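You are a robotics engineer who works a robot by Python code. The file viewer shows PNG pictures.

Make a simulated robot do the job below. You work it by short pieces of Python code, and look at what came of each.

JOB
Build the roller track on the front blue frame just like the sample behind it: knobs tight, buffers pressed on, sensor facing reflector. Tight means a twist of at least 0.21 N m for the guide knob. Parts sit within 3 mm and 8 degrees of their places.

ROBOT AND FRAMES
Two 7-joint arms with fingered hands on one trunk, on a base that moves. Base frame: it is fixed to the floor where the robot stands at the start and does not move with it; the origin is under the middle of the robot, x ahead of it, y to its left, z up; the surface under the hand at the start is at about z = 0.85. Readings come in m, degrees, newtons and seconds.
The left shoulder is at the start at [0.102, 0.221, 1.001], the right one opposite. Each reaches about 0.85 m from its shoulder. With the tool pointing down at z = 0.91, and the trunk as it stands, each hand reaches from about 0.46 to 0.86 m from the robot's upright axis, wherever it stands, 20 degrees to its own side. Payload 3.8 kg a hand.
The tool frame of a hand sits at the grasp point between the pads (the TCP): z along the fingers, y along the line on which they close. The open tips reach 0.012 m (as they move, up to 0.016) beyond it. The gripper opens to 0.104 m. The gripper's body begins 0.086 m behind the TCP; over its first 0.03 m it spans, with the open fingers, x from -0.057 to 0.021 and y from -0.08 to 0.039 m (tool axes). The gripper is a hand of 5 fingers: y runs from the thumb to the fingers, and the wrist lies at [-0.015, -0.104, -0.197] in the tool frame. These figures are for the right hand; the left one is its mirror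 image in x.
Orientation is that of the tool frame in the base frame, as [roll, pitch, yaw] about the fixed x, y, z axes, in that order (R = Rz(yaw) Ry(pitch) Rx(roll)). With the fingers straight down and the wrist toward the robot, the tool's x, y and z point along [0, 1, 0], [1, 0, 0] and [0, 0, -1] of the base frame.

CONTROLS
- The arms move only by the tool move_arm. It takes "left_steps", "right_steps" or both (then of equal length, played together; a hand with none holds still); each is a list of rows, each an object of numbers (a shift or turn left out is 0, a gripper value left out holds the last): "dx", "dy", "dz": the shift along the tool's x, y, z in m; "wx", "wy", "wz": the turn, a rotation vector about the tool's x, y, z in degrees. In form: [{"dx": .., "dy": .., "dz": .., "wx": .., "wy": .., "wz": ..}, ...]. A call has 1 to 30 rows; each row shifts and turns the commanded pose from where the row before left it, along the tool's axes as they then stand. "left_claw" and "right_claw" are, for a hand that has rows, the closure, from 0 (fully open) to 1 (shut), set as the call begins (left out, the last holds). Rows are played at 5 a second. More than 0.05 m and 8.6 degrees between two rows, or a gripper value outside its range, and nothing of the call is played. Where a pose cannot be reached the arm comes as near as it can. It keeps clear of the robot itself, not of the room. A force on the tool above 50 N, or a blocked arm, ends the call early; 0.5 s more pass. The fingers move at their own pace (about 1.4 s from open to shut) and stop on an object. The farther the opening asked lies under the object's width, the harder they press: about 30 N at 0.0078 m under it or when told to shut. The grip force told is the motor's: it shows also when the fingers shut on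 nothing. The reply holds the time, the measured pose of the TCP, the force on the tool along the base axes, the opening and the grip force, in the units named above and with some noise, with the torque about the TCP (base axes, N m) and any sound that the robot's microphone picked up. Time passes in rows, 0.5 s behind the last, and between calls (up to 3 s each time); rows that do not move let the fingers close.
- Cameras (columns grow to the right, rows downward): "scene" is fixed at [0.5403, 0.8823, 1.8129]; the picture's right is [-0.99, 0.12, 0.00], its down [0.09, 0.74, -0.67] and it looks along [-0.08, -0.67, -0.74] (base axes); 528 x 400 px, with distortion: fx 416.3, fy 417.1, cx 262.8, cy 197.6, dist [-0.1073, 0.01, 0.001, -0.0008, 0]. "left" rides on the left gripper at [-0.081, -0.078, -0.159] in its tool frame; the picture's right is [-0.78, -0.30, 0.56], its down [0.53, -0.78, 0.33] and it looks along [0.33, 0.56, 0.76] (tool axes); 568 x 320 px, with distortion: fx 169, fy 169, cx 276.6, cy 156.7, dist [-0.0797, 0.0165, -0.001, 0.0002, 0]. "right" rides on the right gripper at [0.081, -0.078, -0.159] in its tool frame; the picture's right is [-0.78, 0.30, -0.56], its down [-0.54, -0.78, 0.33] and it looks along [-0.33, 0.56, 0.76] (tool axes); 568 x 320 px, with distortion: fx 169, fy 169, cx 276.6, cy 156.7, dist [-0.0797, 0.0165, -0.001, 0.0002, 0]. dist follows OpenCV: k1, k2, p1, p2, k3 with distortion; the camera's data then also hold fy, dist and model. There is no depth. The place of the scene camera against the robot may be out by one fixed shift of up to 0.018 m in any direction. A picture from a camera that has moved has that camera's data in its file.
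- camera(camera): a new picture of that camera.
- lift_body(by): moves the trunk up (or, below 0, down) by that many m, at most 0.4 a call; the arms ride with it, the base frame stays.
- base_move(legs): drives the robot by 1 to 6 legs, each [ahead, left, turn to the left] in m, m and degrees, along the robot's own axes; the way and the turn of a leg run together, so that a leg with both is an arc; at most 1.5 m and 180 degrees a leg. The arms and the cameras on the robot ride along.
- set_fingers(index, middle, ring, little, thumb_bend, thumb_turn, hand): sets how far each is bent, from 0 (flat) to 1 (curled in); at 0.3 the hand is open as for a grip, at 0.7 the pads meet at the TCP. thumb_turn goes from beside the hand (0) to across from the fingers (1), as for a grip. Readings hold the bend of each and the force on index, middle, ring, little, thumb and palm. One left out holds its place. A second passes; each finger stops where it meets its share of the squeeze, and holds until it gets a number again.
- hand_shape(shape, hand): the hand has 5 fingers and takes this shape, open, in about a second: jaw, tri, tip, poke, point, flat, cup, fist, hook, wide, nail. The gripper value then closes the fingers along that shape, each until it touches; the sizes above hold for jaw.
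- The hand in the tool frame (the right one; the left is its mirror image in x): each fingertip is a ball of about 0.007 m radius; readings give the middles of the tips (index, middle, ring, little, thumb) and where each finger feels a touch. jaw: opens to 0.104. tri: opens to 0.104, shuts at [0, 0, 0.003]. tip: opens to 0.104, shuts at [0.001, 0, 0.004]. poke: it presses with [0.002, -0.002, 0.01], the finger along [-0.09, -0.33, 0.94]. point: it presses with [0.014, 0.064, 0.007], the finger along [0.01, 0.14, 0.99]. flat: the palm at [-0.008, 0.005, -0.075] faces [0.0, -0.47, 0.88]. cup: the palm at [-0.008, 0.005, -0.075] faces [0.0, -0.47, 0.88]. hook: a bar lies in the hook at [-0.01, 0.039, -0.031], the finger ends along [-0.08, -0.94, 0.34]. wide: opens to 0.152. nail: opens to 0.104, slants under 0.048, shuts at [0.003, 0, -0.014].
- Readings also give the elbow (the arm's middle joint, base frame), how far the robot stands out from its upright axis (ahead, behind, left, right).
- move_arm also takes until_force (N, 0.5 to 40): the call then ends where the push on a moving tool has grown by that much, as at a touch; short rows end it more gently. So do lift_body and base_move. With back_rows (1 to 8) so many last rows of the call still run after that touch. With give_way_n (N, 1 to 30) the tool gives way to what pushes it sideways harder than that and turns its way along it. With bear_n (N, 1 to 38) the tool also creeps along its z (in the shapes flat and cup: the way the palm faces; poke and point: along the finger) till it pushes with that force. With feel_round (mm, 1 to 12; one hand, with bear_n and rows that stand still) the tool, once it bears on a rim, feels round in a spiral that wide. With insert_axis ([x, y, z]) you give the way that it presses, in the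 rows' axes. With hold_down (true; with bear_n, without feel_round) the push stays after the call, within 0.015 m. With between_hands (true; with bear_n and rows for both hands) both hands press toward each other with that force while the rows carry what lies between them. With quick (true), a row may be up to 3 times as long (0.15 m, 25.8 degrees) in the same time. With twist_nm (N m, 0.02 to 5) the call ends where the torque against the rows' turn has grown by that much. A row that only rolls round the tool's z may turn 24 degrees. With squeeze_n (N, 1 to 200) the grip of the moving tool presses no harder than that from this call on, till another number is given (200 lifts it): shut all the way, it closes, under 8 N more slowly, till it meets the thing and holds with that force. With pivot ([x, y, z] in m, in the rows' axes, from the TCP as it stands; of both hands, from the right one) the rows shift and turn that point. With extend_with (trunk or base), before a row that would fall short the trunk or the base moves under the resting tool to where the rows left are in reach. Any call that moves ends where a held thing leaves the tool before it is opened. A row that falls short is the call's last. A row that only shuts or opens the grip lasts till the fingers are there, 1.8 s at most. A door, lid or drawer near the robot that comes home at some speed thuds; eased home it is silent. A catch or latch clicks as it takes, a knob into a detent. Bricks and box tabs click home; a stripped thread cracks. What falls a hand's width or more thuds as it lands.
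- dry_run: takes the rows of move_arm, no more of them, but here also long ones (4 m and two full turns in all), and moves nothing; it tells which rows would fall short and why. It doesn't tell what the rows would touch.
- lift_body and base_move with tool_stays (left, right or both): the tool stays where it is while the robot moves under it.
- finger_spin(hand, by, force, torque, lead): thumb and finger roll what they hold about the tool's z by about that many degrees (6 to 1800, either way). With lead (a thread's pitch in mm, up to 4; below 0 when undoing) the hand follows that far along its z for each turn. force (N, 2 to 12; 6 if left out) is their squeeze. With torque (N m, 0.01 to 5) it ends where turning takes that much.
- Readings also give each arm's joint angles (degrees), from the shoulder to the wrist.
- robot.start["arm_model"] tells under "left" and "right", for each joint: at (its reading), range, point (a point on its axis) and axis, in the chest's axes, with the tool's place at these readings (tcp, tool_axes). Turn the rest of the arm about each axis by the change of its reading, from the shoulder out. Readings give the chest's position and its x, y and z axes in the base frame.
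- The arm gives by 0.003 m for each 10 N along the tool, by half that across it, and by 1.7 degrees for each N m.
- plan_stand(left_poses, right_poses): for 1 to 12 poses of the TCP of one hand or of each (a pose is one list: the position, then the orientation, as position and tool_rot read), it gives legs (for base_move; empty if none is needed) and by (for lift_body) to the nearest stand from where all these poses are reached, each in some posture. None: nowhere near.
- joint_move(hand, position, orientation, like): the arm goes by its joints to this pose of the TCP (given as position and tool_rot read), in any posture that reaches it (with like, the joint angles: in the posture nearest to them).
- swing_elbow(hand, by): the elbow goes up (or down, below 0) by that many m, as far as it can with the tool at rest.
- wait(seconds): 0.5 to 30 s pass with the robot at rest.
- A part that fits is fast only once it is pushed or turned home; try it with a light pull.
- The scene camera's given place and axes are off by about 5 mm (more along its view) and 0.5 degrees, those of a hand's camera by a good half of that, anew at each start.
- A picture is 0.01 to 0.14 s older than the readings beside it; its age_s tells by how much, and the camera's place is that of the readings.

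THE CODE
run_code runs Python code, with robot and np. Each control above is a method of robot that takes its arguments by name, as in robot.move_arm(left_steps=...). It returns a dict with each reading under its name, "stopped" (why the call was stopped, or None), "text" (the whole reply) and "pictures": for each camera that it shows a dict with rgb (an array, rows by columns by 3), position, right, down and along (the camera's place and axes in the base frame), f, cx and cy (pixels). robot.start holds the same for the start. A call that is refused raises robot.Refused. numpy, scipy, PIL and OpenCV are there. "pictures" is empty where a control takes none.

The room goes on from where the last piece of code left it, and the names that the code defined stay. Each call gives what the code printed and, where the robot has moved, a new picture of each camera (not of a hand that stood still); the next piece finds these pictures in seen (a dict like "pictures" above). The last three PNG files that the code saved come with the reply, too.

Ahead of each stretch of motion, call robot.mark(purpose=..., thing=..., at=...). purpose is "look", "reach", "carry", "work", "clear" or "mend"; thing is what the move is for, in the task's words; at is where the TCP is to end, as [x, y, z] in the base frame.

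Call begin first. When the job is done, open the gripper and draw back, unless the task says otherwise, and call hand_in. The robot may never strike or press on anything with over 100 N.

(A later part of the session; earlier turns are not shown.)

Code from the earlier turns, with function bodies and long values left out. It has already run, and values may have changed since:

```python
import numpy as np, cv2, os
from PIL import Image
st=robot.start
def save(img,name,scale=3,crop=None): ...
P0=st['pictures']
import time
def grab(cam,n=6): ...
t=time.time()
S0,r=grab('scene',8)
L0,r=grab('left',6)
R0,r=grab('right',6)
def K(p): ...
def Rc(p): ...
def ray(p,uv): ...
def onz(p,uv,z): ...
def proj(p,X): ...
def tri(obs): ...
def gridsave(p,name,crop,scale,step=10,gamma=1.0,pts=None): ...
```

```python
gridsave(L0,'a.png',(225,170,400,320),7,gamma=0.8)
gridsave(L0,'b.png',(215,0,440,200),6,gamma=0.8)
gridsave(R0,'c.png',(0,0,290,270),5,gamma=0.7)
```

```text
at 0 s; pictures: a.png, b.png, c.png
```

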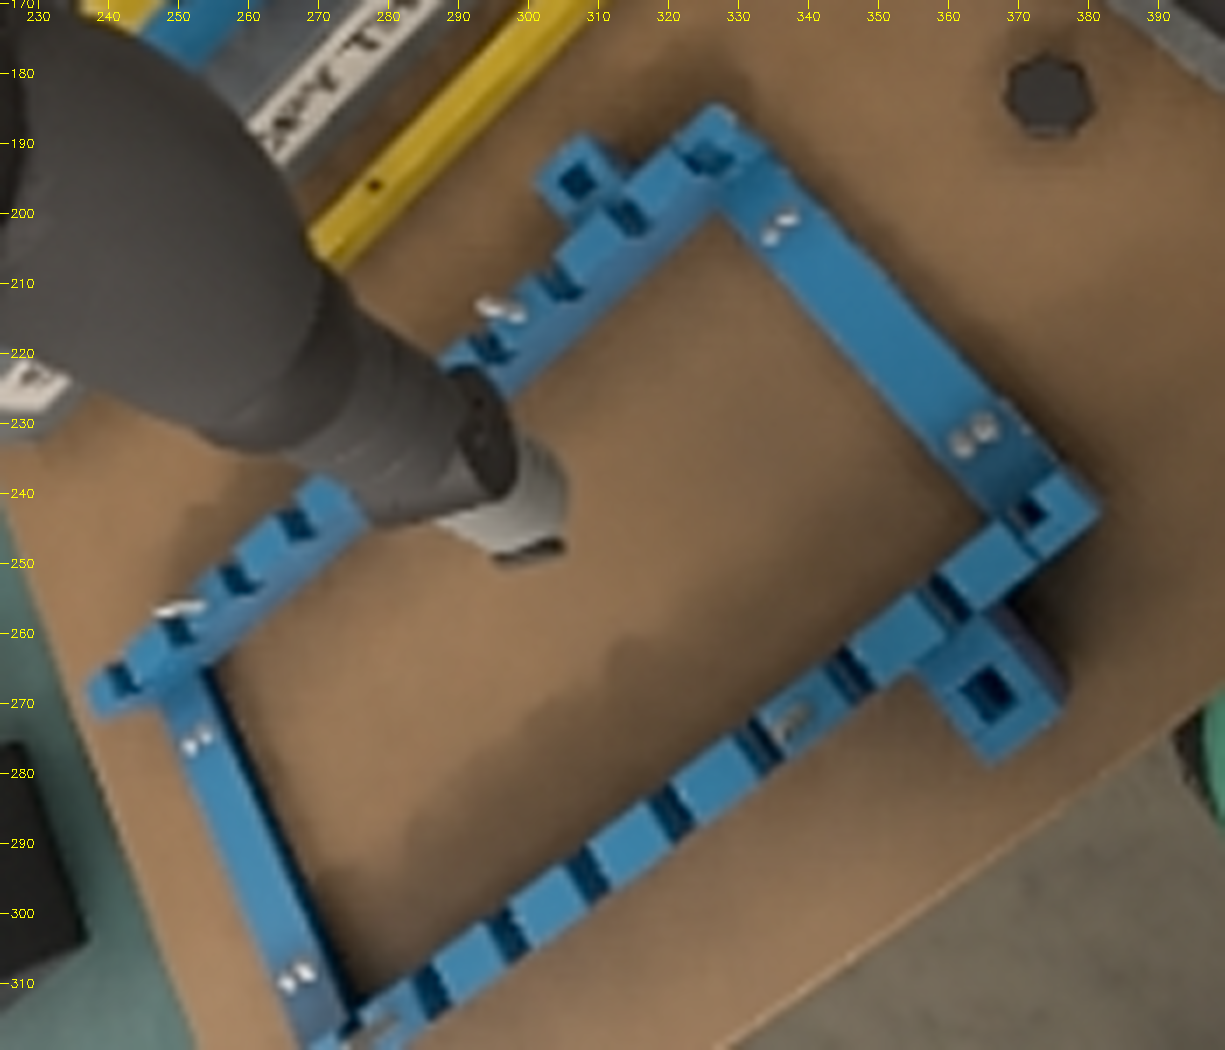

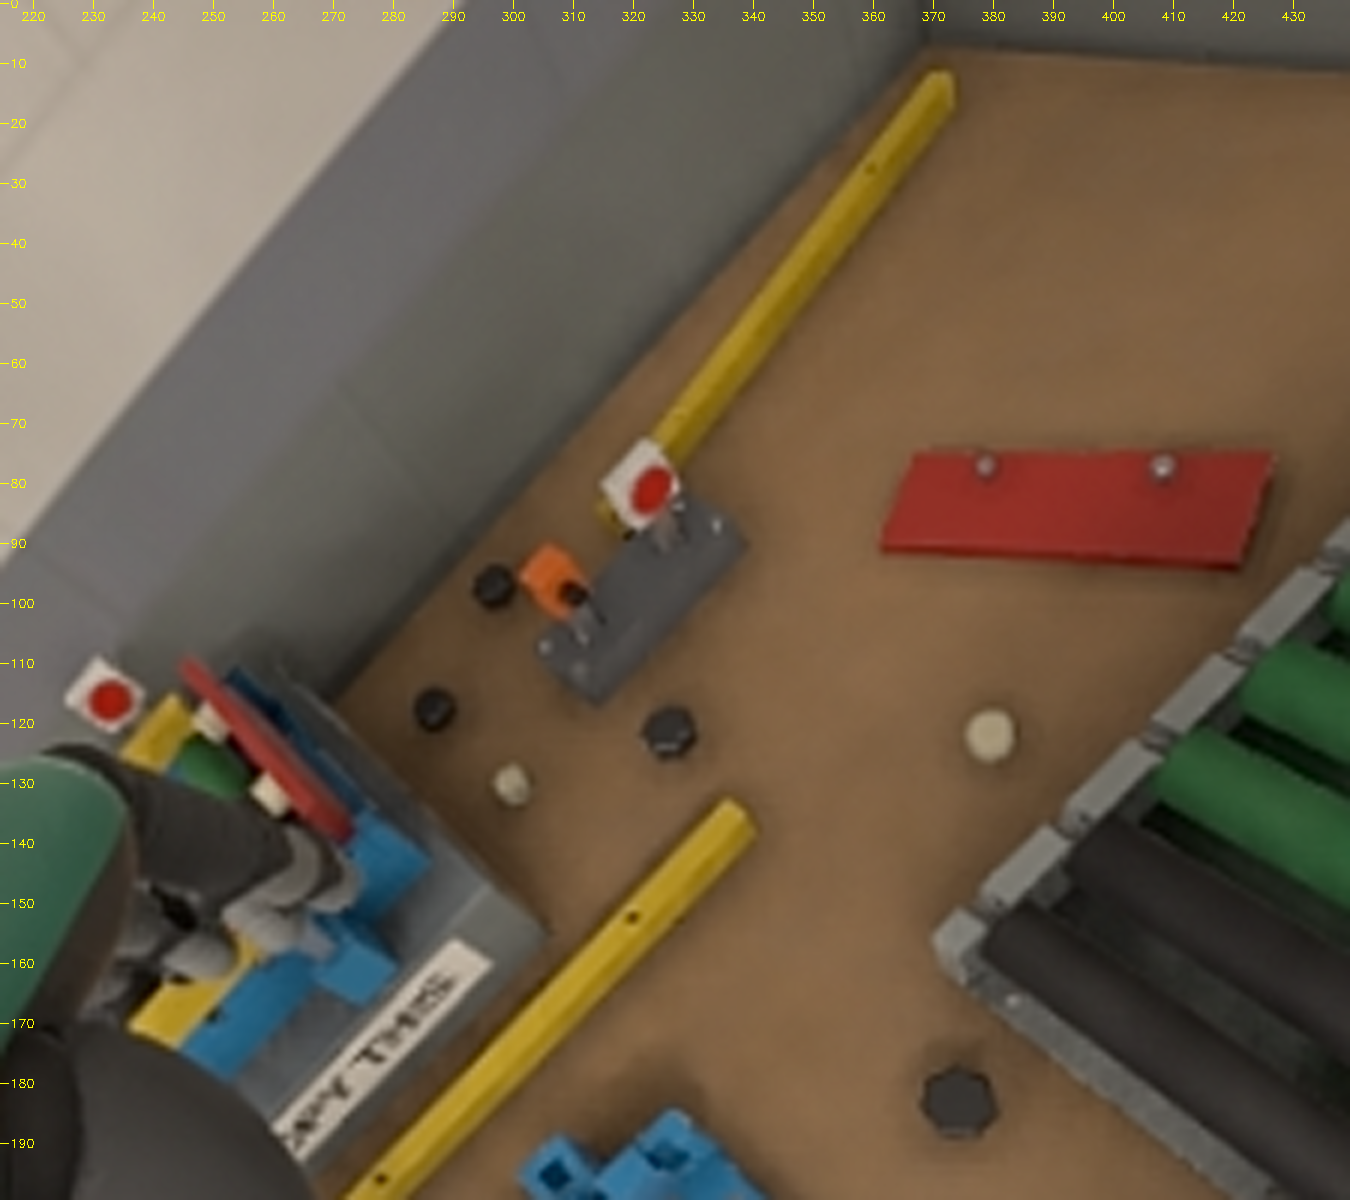

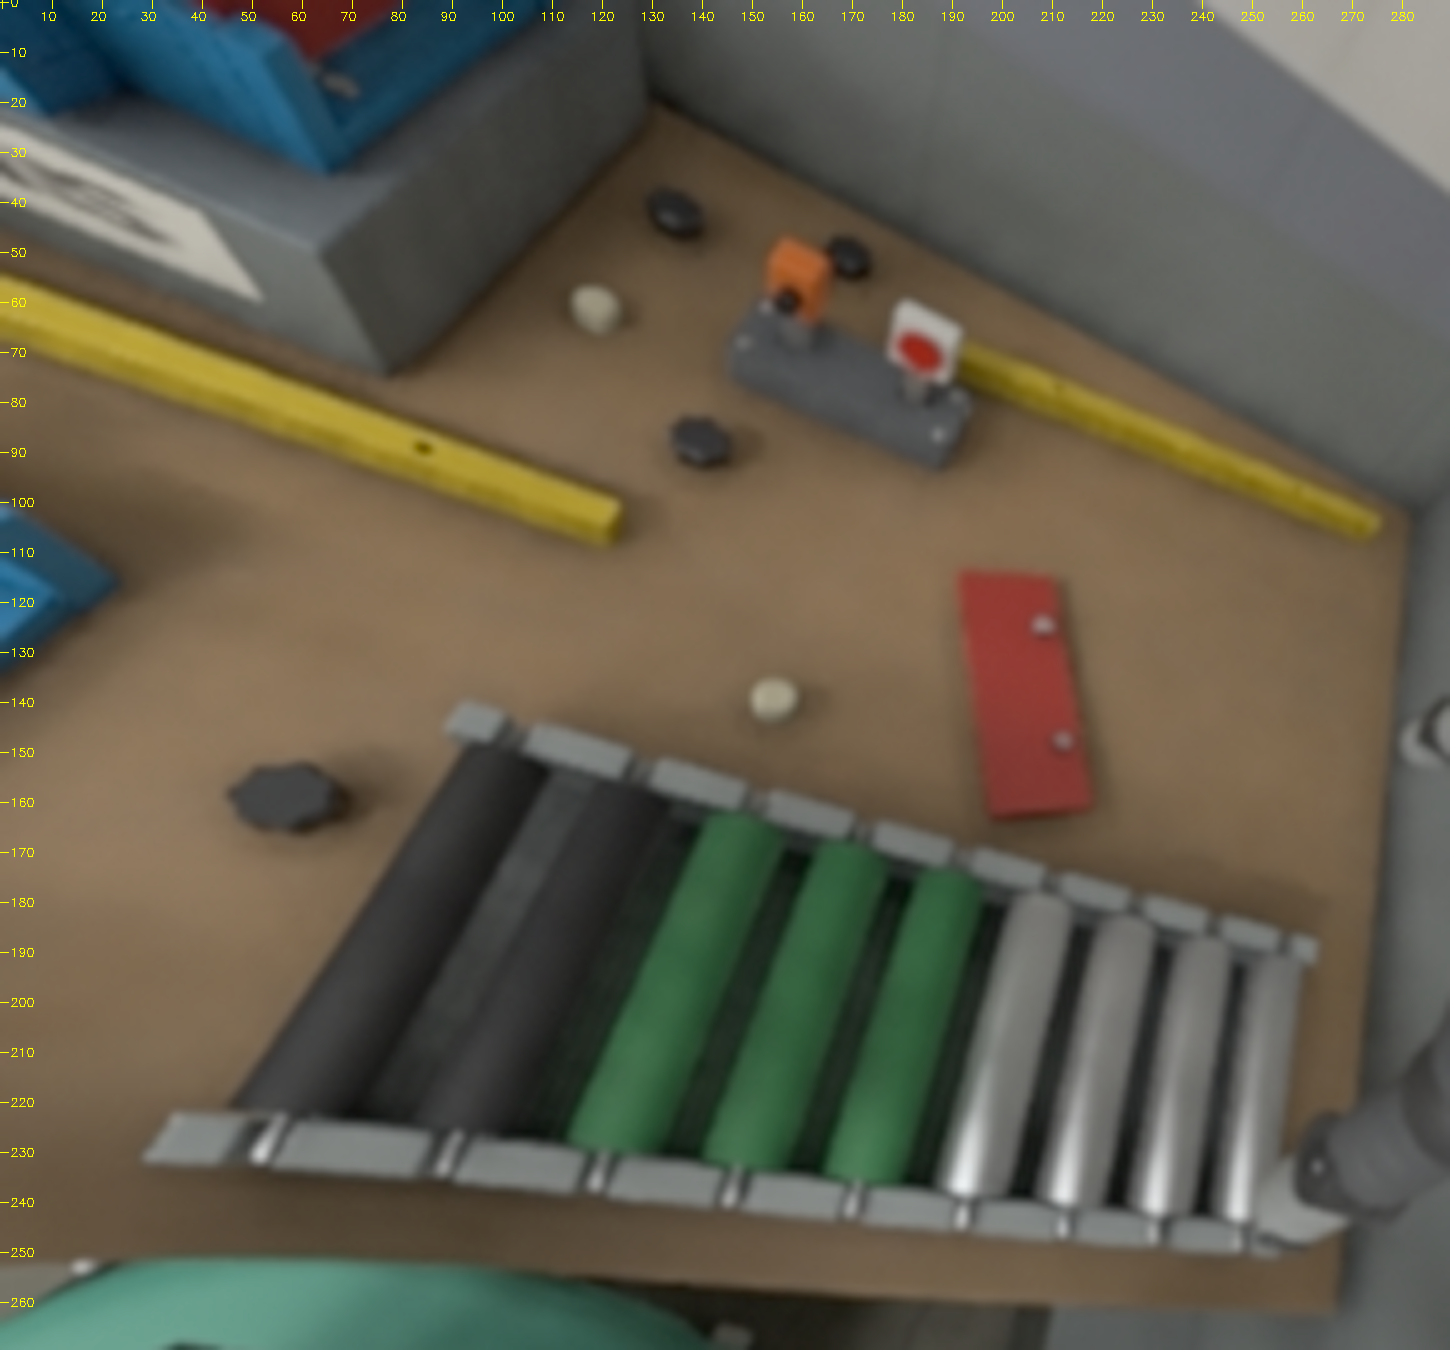

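```python
from scipy.optimize import least_squares
from scipy.spatial.transform import Rotation as Rot
np.set_printoptions(precision=4,suppress=True,linewidth=160)
def D(x0,y0,s): return lambda X,Y:(x0+X/s-.5,y0+Y/s-.5)
sa,sb,sc=D(75,240,7),D(230,220,7),D(70,110,6)
la,lb,rc=D(225,170,7),D(215,0,6),D(0,0,5)
obs={
'knobA':dict(S=sc(1121,700),L=la(1050,96),R=rc(286,795)),
'knobB':dict(S=sc(605,771),L=lb(668,730),R=rc(700,438)),
'knobC':dict(S=sc(212,875),L=lb(494,584),R=rc(847,255)),
'knobD':dict(L=lb(434,707),R=rc(675,210)),
'buf1':dict(S=sc(816,568),L=lb(990,734),R=rc(773,696)),
'buf2':dict(L=lb(510,781),R=rc(593,304)),
'g1a':dict(S=sc(800,864),L=lb(632,917),R=rc(423,447)),
'g1b':dict(S=sa(1076,524),L=la(375,185)),
'g2a':dict(S=sc(128,380),L=lb(871,168),R=rc(1297,492)),
'g2b':dict(S=sc(221,619),L=lb(680,412),R=rc(1058,386)),
'p1':dict(S=sc(493,507),L=lb(915,453),R=rc(1057,576)),
'p2':dict(S=sc(563,564),L=lb(881,547),R=rc(959,572)),
'p3':dict(S=sc(798,406),L=lb(1240,565),R=rc(989,815)),
'p4':dict(S=sc(729,351),L=lb(1275,452),R=rc(1092,805)),
'pin1':dict(S=sc(567,464),L=lb(986,466),R=rc(1043,624)),
'pin2':dict(S=sc(684,389),L=lb(1163,466),R=rc(1063,740)),
'sockF':dict(S=sb(105,381),L=la(577,181)),
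'sockN':dict(S=sb(630,194),L=la(988,691)),
's1':dict(S=sb(207,264),L=la(787,217)),'s2':dict(S=sb(216,283),L=la(772,233)),
's3':dict(S=sb(430,184),L=la(983,428)),'s4':dict(S=sb(441,202),L=la(961,443)),
's5':dict(S=sb(630,1119),L=la(205,735)),'s6':dict(S=sb(643,1147),L=la(190,745)),
's7':dict(S=sb(897,999),L=la(303,972)),'s8':dict(S=sb(908,1024),L=la(287,981)),
'h2':dict(S=sc(419,634),L=lb(716,524),R=rc(938,434)),
'h3':dict(S=sc(393,827),L=lb(545,646),R=rc(766,305)),
'h4':dict(S=sc(464,804),L=lb(579,669),R=rc(743,342)),
'refl':dict(L=lb(651,488),R=rc(920,352)),
'lens':dict(S=sc(436,709),L=lb(574,595),R=rc(786,301)),
'srefl':dict(S=sa(135,372),L=lb(110,700)),
'stF1top':dict(S=sb(227,406),L=la(482,304)),
'stF1bot':dict(S=sb(227,460),L=la(520,317)),
'stF2top':dict(S=sb(470,914),L=la(158,612)),
'stF2bot':dict(S=sb(463,957),L=la(203,606)),
}
cams=dict(S=S0,L=L0,R=R0)
def adj(p,x):
    q=dict(p); q['position']=p['position']+x[:3]; R=Rot.from_rotvec(x[3:6]).as_matrix()
    for k in('right','down','along'): q[k]=R@p[k]
    return q
names=list(obs)
X0=np.array([tri([(cams[c],uv) for c,uv in obs[n].items()])[0] for n in names])
sig=dict(S=(0.011,np.radians(.5)),L=(0.002,np.radians(.25)),R=(0.002,np.radians(.25)))
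def res(x):
    cs={c:adj(cams[c],x[6*i:6*i+6]) for i,c in enumerate('SLR')}
    X=x[18:].reshape(-1,3); r=[]
    for n,P in zip(names,X):
        for c,uv in obs[n].items(): r+=list((proj(cs[c],P)[0]-uv)/0.3)
    for i,c in enumerate('SLR'):
        r+=list(x[6*i:6*i+3]/sig[c][0])+list(x[6*i+3:6*i+6]/sig[c][1])
    return np.array(r)
sol=least_squares(res,np.r_[np.zeros(18),X0.ravel()],loss='soft_l1')
for i,c in enumerate('SLR'): print(c,sol.x[6*i:6*i+3],np.degrees(sol.x[6*i+3:6*i+6]))
cs={c:adj(cams[c],sol.x[6*i:6*i+6]) for i,c in enumerate('SLR')}
PT=dict(zip(names,sol.x[18:].reshape(-1,3)))
for n,x0 in zip(names,X0): print(n,PT[n],x0,[np.round(proj(cs[c],PT[n])[0]-uv,1) for c,uv in obs[n].items()])
```

```text
S [-0.0014  0.0001  0.0154] [-0.2654  0.1555 -0.2042]
L [ 0.0022 -0.0002 -0.0019] [0.052  0.0754 0.0374]
R [-0.0021  0.0002  0.0013] [ 0.0265 -0.0665  0.1083]
knobA [0.458  0.1234 0.8674] [0.4622 0.1267 0.8504] [array([ 0.1, -0.1]), array([-0.2,  0. ]), array([0. , 0.1])]
knobB [0.7094 0.1363 0.8675] [0.7177 0.1399 0.853 ] [array([0. , 0.1]), array([ 0. , -0.2]), array([-0.1,  0. ])]
knobC [0.8934 0.175  0.8672] [0.9027 0.1786 0.8552] [array([0.1, 0. ]), array([-0.1,  0. ]), array([ 0.2, -0. ])]
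knobD [0.8351 0.2503 0.8679] [0.8397 0.2511 0.8635] [array([-0.2, -0.1]), array([-0.1,  0.1])]
buf1 [0.6029 0.015  0.8627] [0.6106 0.0154 0.8445] [array([0.4, 0.2]), array([-0.1, -0.4]), array([0., 0.])]
buf2 [0.7476 0.2296 0.8632] [0.7515 0.2303 0.8591] [array([0.1, 0.1]), array([ 0.1, -0.1])]
g1a [0.6175 0.2049 0.872 ] [0.6243 0.21   0.8579] [array([0., 0.]), array([ 0.1, -0. ]), array([ 0. , -0.1])]
g1b [0.5612 0.397  0.8726] [0.5664 0.4042 0.8604] [array([-0., -0.]), array([0., 0.])]
g2a [ 0.9823 -0.1671  0.8705] [ 0.9936 -0.169   0.8563] [array([0.2, 0.1]), array([0., 0.]), array([ 0.6, -0.2])]
g2b [0.9065 0.0194 0.8733] [0.917  0.0203 0.8599] [array([-0. , -0.2]), array([-0.3,  0.2]), array([0. , 0.2])]
p1 [ 0.7781 -0.0592  0.8554] [ 0.7877 -0.0602  0.8394] [array([-0.9, -0.2]), array([0.1, 0.1]), array([-0.4,  0.1])]
p2 [ 0.7373 -0.0117  0.856 ] [ 0.747  -0.0118  0.8394] [array([-0.3, -0.1]), array([ 0.1, -0.1]), array([-0.4,  0.1])]
p3 [ 0.6095 -0.1129  0.8565] [ 0.6179 -0.1164  0.8358] [array([ 0.2, -0.2]), array([-0.3,  0.1]), array([0.2, 0. ])]
p4 [ 0.6476 -0.1597  0.8588] [ 0.6569 -0.1648  0.838 ] [array([-0.1, -0.1]), array([-0. ,  0.1]), array([0., 0.])]
pin1 [ 0.7339 -0.0729  0.8667] [ 0.7439 -0.0745  0.8494] [array([0.1, 0.2]), array([-0. , -0.3]), array([-0.,  0.])]
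pin2 [ 0.6716 -0.1233  0.8661] [ 0.6811 -0.1269  0.8469] [array([0. , 0.1]), array([ 0.1, -0.1]), array([-0.1, -0. ])]
sockF [0.5095 0.2963 0.8903] [0.5149 0.3019 0.8742] [array([0.1, 0. ]), array([-0. , -0.1])]
sockN [0.2968 0.2378 0.8909] [0.2976 0.2411 0.8717] [array([-0.2,  0. ]), array([0. , 0.1])]
s1 [0.4635 0.2305 0.8635] [0.4685 0.2339 0.8432] [array([-0.1, -0. ]), array([0. , 0.1])]
s2 [0.461  0.2391 0.8622] [0.4658 0.2427 0.8423] [array([-0.1, -0. ]), array([0. , 0.1])]
s3 [0.368  0.2032 0.8628] [0.3707 0.2053 0.8405] [array([0.2, 0. ]), array([-0. , -0.2])]
s4 [0.3659 0.2126 0.8631] [0.3684 0.215  0.8413] [array([-0., -0.]), array([0., 0.])]
s5 [0.3673 0.5812 0.8619] [0.3701 0.5882 0.8542] [array([-0.,  0.]), array([0., 0.])]
s6 [0.3652 0.5909 0.8626] [0.3681 0.5979 0.8551] [array([-0.1,  0. ]), array([0. , 0.1])]
s7 [0.2701 0.555  0.8629] [0.2725 0.5615 0.8547] [array([-0.1,  0. ]), array([0. , 0.1])]
s8 [0.2687 0.5641 0.8634] [0.2711 0.5705 0.8555] [array([ 0., -0.]), array([-0., -0.])]
h2 [0.8023 0.0481 0.8793] [0.8121 0.0498 0.8651] [array([-0.,  0.]), array([0.2, 0. ]), array([-0. , -0.1])]
h3 [0.8055 0.1677 0.8811] [0.8144 0.1716 0.8684] [array([0.1, 0.1]), array([-0.1, -0.1]), array([ 0.1, -0. ])]
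h4 [0.7731 0.158  0.8808] [0.7819 0.1619 0.8677] [array([0. , 0.1]), array([ 0.1, -0. ]), array([ 0. , -0.1])]
refl [0.8054 0.0706 0.9298] [0.8073 0.0694 0.9286] [array([0.1, 0.1]), array([ 0.1, -0.2])]
lens [0.7786 0.1365 0.927 ] [0.7874 0.1401 0.9148] [array([-0.2, -0.1]), array([ 0.1, -0. ]), array([-0.2,  0.1])]
srefl [0.849  0.3889 1.0247] [0.8544 0.3957 1.0182] [array([-0.1, -0.1]), array([0. , 0.2])]
stF1top [0.4696 0.3377 0.9319] [0.4742 0.3444 0.918 ] [array([-0.2, -0. ]), array([0. , 0.3])]
stF1bot [0.4687 0.3396 0.8972] [0.4731 0.3461 0.8827] [array([0.2, 0. ]), array([-0. , -0.2])]
stF2top [0.4158 0.5317 0.9295] [0.4189 0.5395 0.9216] [array([0.1, 0. ]), array([-0. , -0.1])]
stF2bot [0.4161 0.5336 0.8983] [0.419  0.5413 0.89  ] [array([0.2, 0. ]), array([-0. , -0.4])]
at 0 s; pictures: none, as the robot has not moved
```

```python
a=[np.degrees(np.arctan2(-(PT[b]-PT[a_])[0],(PT[b]-PT[a_])[1])) for a_,b in (('s1','s6'),('s3','s8'),('stF1bot','stF2bot'))]
print(a, np.degrees(np.arctan2(*(PT['sockF']-PT['sockN'])[[1,0]])))
TH=np.radians(15.3)
U=np.array([np.cos(TH),np.sin(TH),0]);V=np.array([-np.sin(TH),np.cos(TH),0]);Z=np.array([0,0,1.])
RT=np.array([U,V,Z]).T
def toT(X): return np.array(X)@RT
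def toB(X): return np.array(X)@RT.T
for n in names: print(n,toT(PT[n]))
def ortho(p,z,u0,u1,v0,v1,res=0.0005,gamma=0.8,name=None,step=0.02,marks=None):
    # image: up = +u, left = +v
    us=np.arange(u1,u0,-res); vs=np.arange(v1,v0,-res)
    VV,UU=np.meshgrid(vs,us)
    X=toB(np.c_[UU.ravel(),VV.ravel(),np.full(UU.size,z)])
    uv=proj(p,X).astype(np.float32)
    c=(X-p['position'])@Rc(p).T
    bad=(c[:,2]<=0)|(np.hypot(c[:,0],c[:,1])/np.maximum(c[:,2],1e-6)>(2.3 if p['f']<200 else 1.0))
    uv[bad]=-10
    src=p.get('f32',p['rgb'].astype(np.float32))
    im=cv2.remap(src,uv[:,0].reshape(UU.shape),uv[:,1].reshape(UU.shape),cv2.INTER_CUBIC)
    im=np.ascontiguousarray((255*(np.clip(im,0,255)/255)**gamma).astype(np.uint8))
    for u in np.arange(np.ceil(u0/step)*step,u1,step):
        Y=int(round((u1-u)/res)); cv2.line(im,(0,Y),(8,Y),(255,255,0),1); cv2.putText(im,'%.3f'%u,(10,Y+4),0,0.35,(255,255,0),1)
    for v in np.arange(np.ceil(v0/step)*step,v1,step):
        X_=int(round((v1-v)/res)); cv2.line(im,(X_,0),(X_,8),(255,255,0),1); cv2.putText(im,'%.3f'%v,(X_-16,20),0,0.35,(255,255,0),1)
    if marks is not None:
        for m in marks: cv2.drawMarker(im,(int(round((v1-m[1])/res)),int(round((u1-m[0])/res))),(255,0,255),cv2.MARKER_CROSS,9,1)
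    if name: Image.fromarray(im).save(name)
    return im
ortho(cs['S'],0.897,0.28,0.66,0.02,0.58,res=0.0004,name='a.png')
ortho(cs['L'],0.897,0.28,0.66,0.02,0.58,res=0.0004,name='b.png')
ortho(cs['R'],0.897,0.28,0.66,-0.55,0.05,res=0.0004,name='c.png',step=0.04)
```

```text
[np.float64(15.260447230768182), np.float64(15.38242178475488), np.float64(15.18012727082438)] 15.366638470802116
knobA [ 0.4744 -0.0018  0.8674]
knobB [ 0.7202 -0.0557  0.8675]
knobC [ 0.9079 -0.067   0.8672]
knobD [0.8716 0.021  0.8679]
buf1 [ 0.5855 -0.1447  0.8627]
buf2 [0.7817 0.0242 0.8632]
g1a [0.6497 0.0347 0.872 ]
g1b [0.646  0.2349 0.8726]
g2a [ 0.9034 -0.4204  0.8705]
g2b [ 0.8795 -0.2205  0.8733]
p1 [ 0.735  -0.2624  0.8554]
p2 [ 0.7081 -0.2059  0.856 ]
p3 [ 0.5581 -0.2697  0.8565]
p4 [ 0.5825 -0.325   0.8588]
pin1 [ 0.6887 -0.264   0.8667]
pin2 [ 0.6153 -0.2961  0.8661]
sockF [0.5696 0.1513 0.8903]
sockN [0.349  0.151  0.8909]
s1 [0.5079 0.1    0.8635]
s2 [0.5077 0.109  0.8622]
s3 [0.4086 0.0989 0.8628]
s4 [0.409  0.1085 0.8631]
s5 [0.5076 0.4636 0.8619]
s6 [0.5082 0.4736 0.8626]
s7 [0.407  0.4641 0.8629]
s8 [0.408  0.4732 0.8634]
h2 [ 0.7865 -0.1653  0.8793]
h3 [ 0.8212 -0.0508  0.8811]
h4 [ 0.7874 -0.0516  0.8808]
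refl [ 0.7955 -0.1445  0.9298]
lens [ 0.787  -0.0738  0.927 ]
srefl [0.9215 0.1511 1.0247]
stF1top [0.5421 0.2018 0.9319]
stF1bot [0.5417 0.2039 0.8972]
stF2top [0.5414 0.4032 0.9295]
stF2bot [0.5421 0.4049 0.8983]
at 0 s; pictures: a.png, b.png, c.png
```

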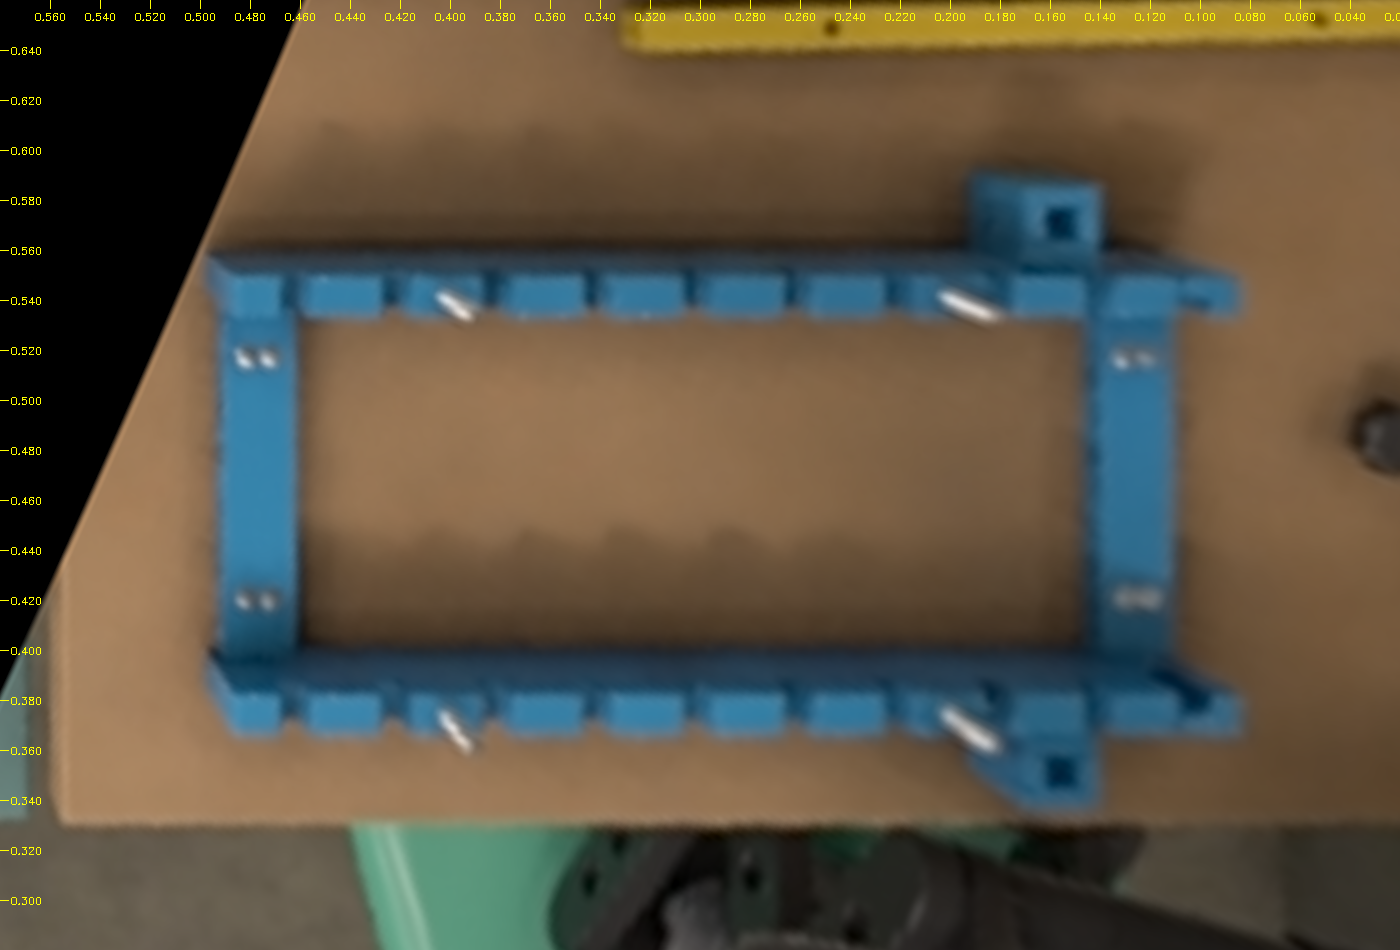

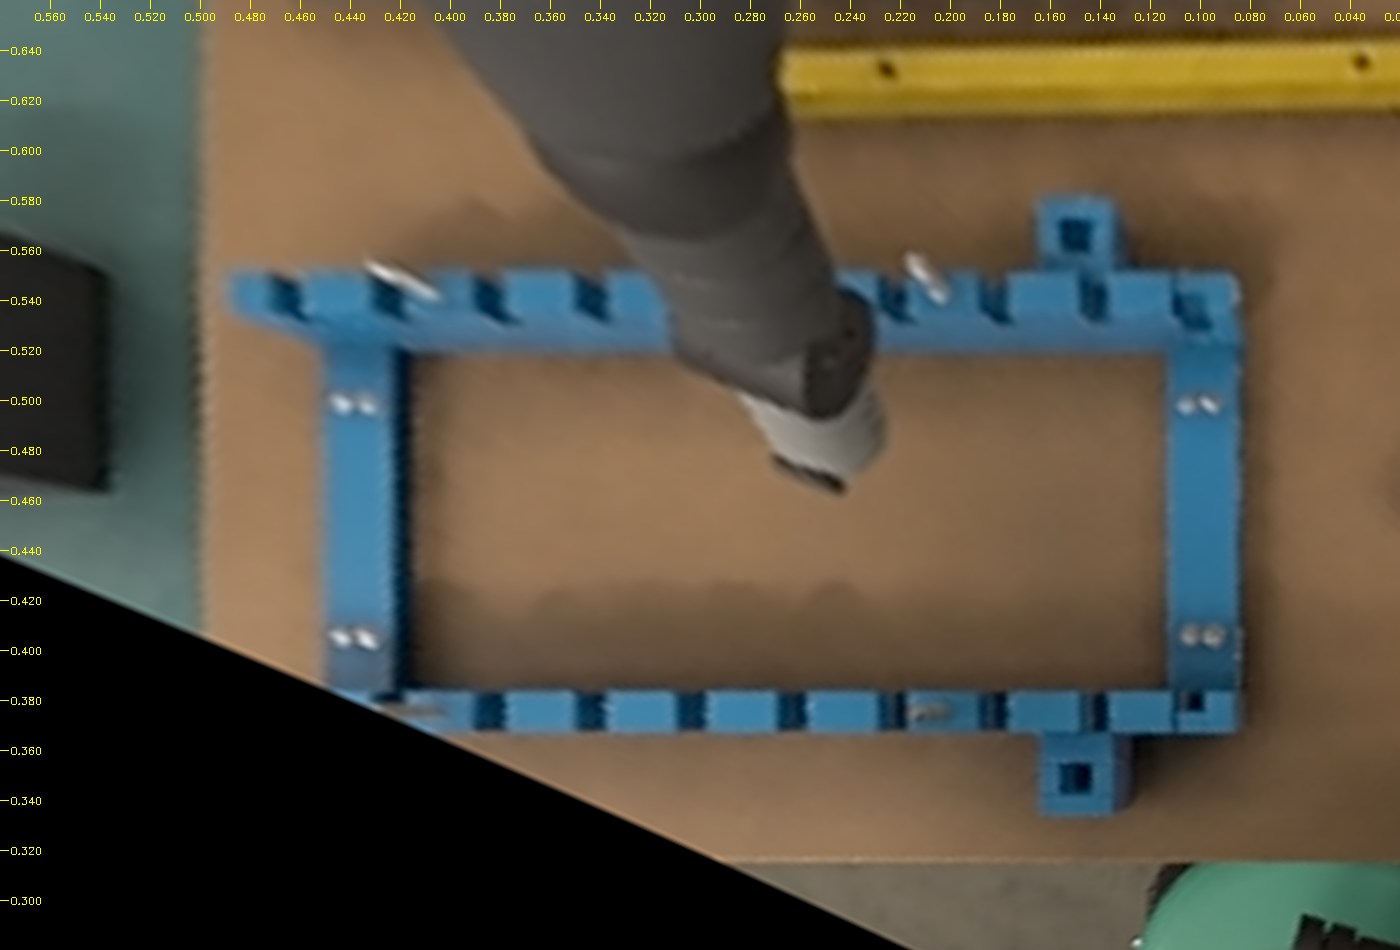

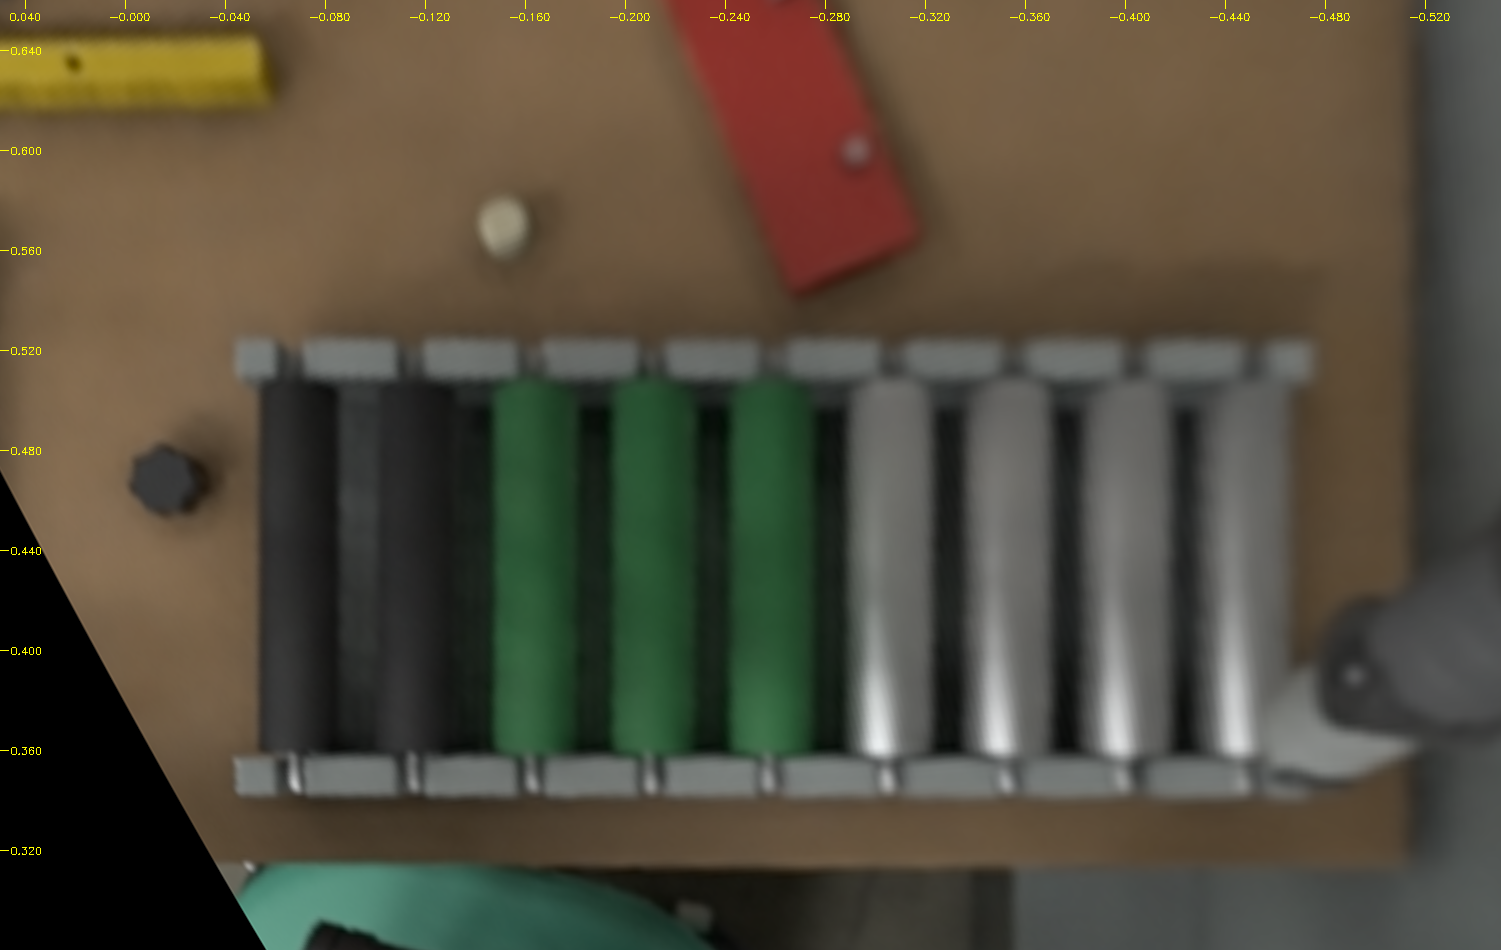

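```python
AM=robot.start['arm_model']
def rotv(axis,deg): return Rot.from_rotvec(np.array(axis)/np.linalg.norm(axis)*np.radians(deg)).as_matrix()
def fk(hand,q,full=False):
    m=AM[hand]; R=np.eye(3); t=np.zeros(3); pts=[];axs=[]
    for i in range(7):
        p=np.array(m['point'][i]); a=np.array(m['axis'][i]); a=a/np.linalg.norm(a)
        pts.append(R@p+t); axs.append(R@a)
        Ri=rotv(a,q[i]-m['at'][i]); t=t+R@(p-Ri@p); R=R@Ri
    P=R@np.array(m['tcp'])+t; Rt=R@np.array(m['tool_axes']).T
    return (P,Rt,np.array(pts),np.array(axs)) if full else (P,Rt)
ch_p=np.array(st['chest position']); ch_R=np.array(st['chest axes']).T
for h in('left','right'):
    P,Rt,pts,axs=fk(h,st[h+'_joint angles'],True); print(ch_R@P+ch_p,(ch_R@Rt).round(3)); print(pts@ch_R.T+ch_p)
def rpy(R): return list(Rot.from_matrix(R).as_euler('xyz',degrees=True))
def Rof(r): return Rot.from_euler('xyz',r,degrees=True).as_matrix()
def Rdown(yaw,tilt=0,roll=0):
    # tool y at heading yaw (deg, from table u), z down; tilt about tool x (+: wrist goes toward the fingers' side), roll about tool y
    y=np.cos(np.radians(yaw))*U+np.sin(np.radians(yaw))*V; z=-Z; x=np.cross(y,z)
    return np.array([x,y,z]).T@rotv([1,0,0],tilt)@rotv([0,1,0],roll)
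print(Rdown(-15.3),Rdown(0,30)@np.array([0,-0.104,-0.197]))
def pose(uvz,R): return list(toB(uvz))+rpy(R)
for h,p in (('left',pose([0.459,0.463,0.89],Rdown(-90))),('left',pose([0.4335,-0.305,0.89],Rdown(-90))),('right',pose([0.908,-0.067,0.862],Rdown(0))),('right',pose([0.89,-0.32,0.862],Rdown(0))),('left',pose([0.349,0.151,0.94],Rdown(-90)))):
    r=robot.plan_stand(**{h+'_poses':[p]}); print(h,r)
ortho(cs['S'],1.0,0.62,1.0,0.02,0.58,res=0.0004,name='a.png')
ortho(cs['L'],0.85,0.5,1.02,-0.55,0.12,res=0.0005,name='b.png',step=0.04)
ortho(cs['S'],0.872,0.5,1.02,-0.55,0.35,res=0.0006,name='c.png',step=0.04)
```

```text
[0.429  0.2224 1.1922] [[-0.001  1.    -0.003]
 [ 1.     0.001 -0.001]
 [-0.001 -0.003 -1.   ]]
[[0.1026 0.153  0.9998]
 [0.1026 0.222  0.9998]
 [0.1404 0.292  1.0363]
 [0.2375 0.4389 1.1444]
 [0.2751 0.3886 1.2336]
 [0.3252 0.2374 1.3897]
 [0.3581 0.2374 1.3457]]
[ 0.5003 -0.2037  1.2007] [[-0.     1.    -0.001]
 [ 1.     0.    -0.001]
 [-0.001 -0.001 -1.   ]]
[[ 0.1026 -0.1512  0.9998]
 [ 0.1026 -0.2202  0.9998]
 [ 0.1559 -0.2792  1.0367]
 [ 0.2872 -0.3973  1.1438]
 [ 0.3339 -0.3545  1.2325]
 [ 0.3962 -0.2185  1.398 ]
 [ 0.4292 -0.2186  1.3541]]
[[ 0.  1.  0.]
 [ 1.  0.  0.]
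 [ 0.  0. -1.]] [0.0081 0.0022 0.2226]
left {'stopped': None, 'text': 'legs: []\nby: 0.0', 'legs': [], 'by': 0.0, 'pictures': {}}
left {'stopped': None, 'text': 'legs: []\nby: 0.0', 'legs': [], 'by': 0.0, 'pictures': {}}
right {'stopped': None, 'text': 'legs: [[0.15, 0.225, 0.0], [0.0, 0.0, 30.0]]\nby: 0.1', 'legs': [[0.15, 0.225, 0.0], [0.0, 0.0, 30.0]], 'by': 0.1, 'pictures': {}}
right {'stopped': None, 'text': 'legs: [[0.225, -0.075, 0.0], [0.0, 0.0, 30.0]]\nby: 0.1', 'legs': [[0.225, -0.075, 0.0], [0.0, 0.0, 30.0]], 'by': 0.1, 'pictures': {}}
left {'stopped': None, 'text': 'legs: []\nby: 0.0', 'legs': [], 'by': 0.0, 'pictures': {}}
at 0 s; pictures: scene, a.png, b.png, c.png
```

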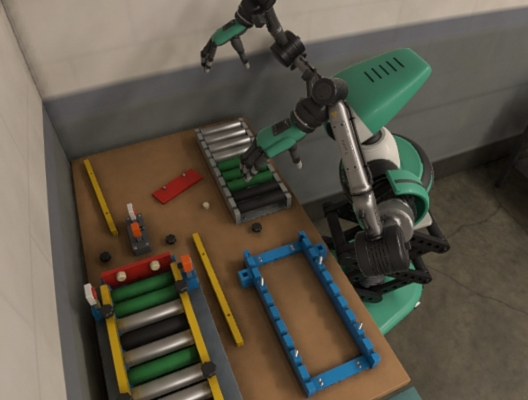

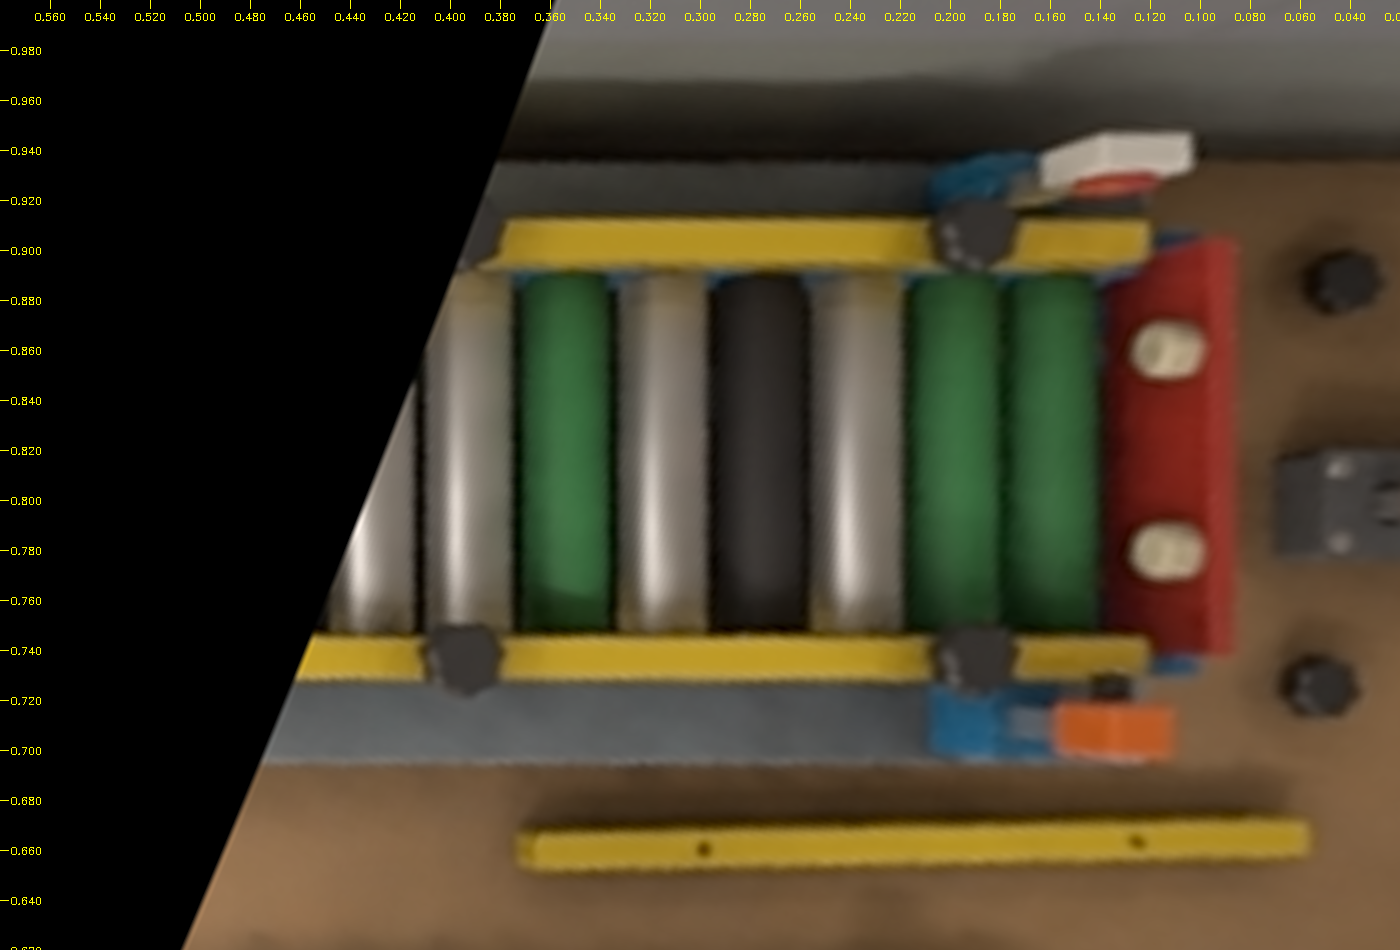

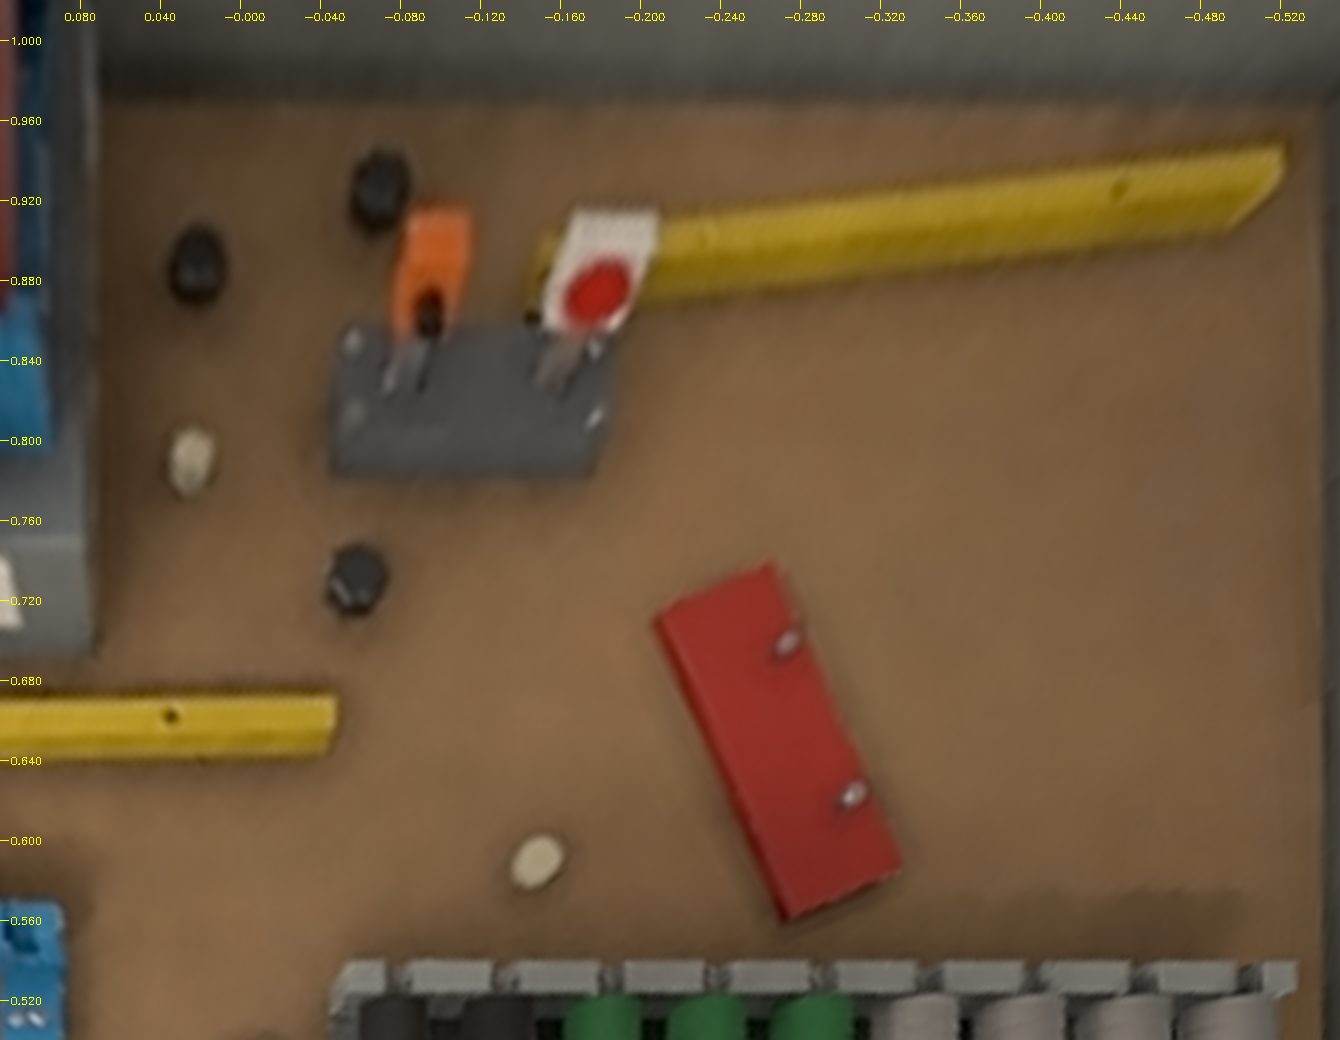

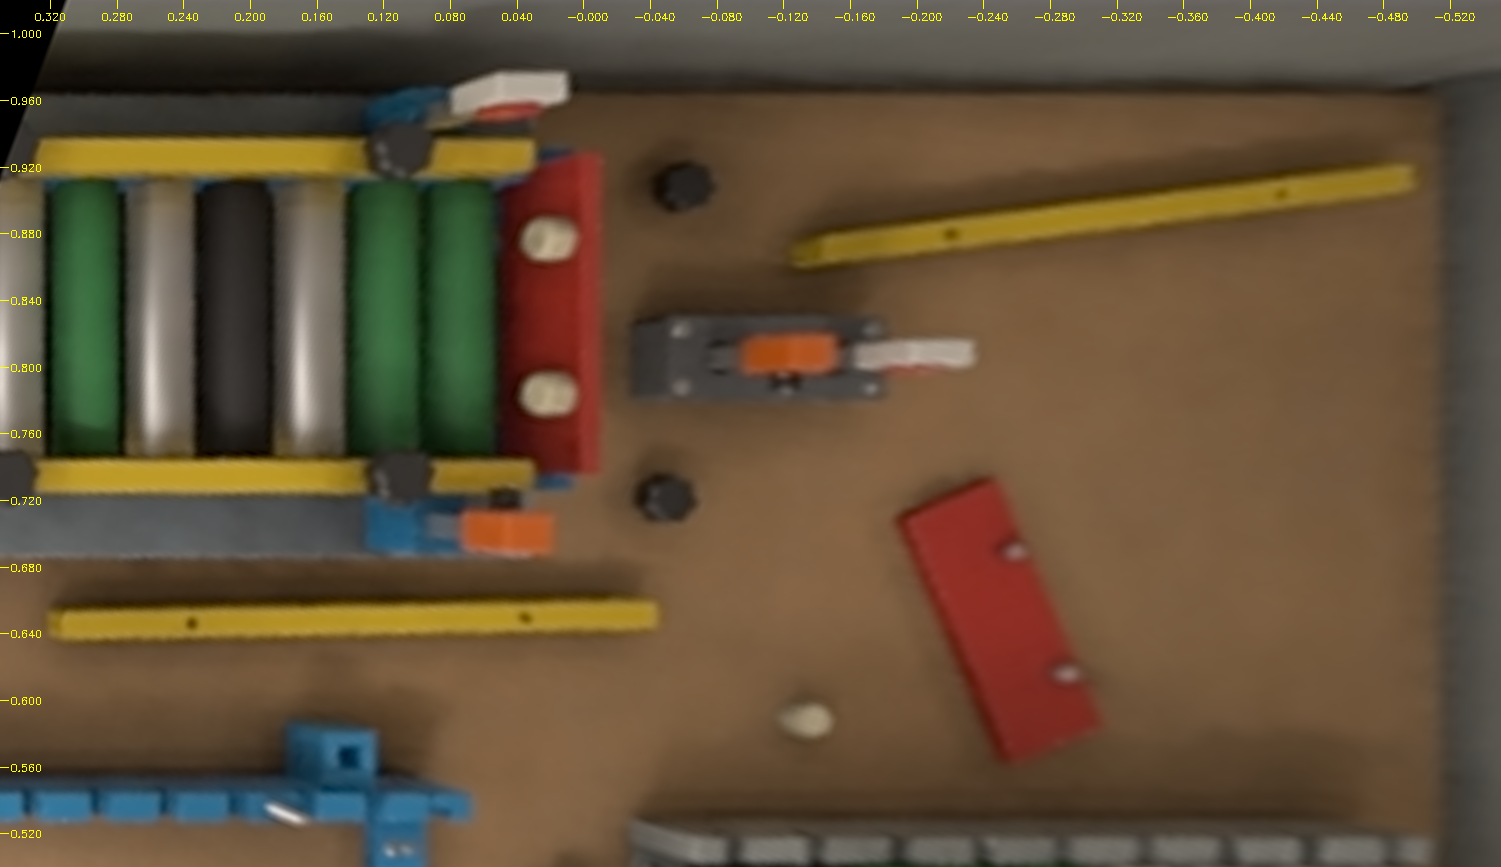

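```python
gridsave(S0,'a.png',(270,30,470,400),4,gamma=0.6)
gridsave(L0,'b.png',(370,190,568,320),7,gamma=0.5)
gridsave(R0,'c.png',(0,230,280,320),5,gamma=0.5)
```

```text
at 0 s; pictures: a.png, b.png, c.png
```

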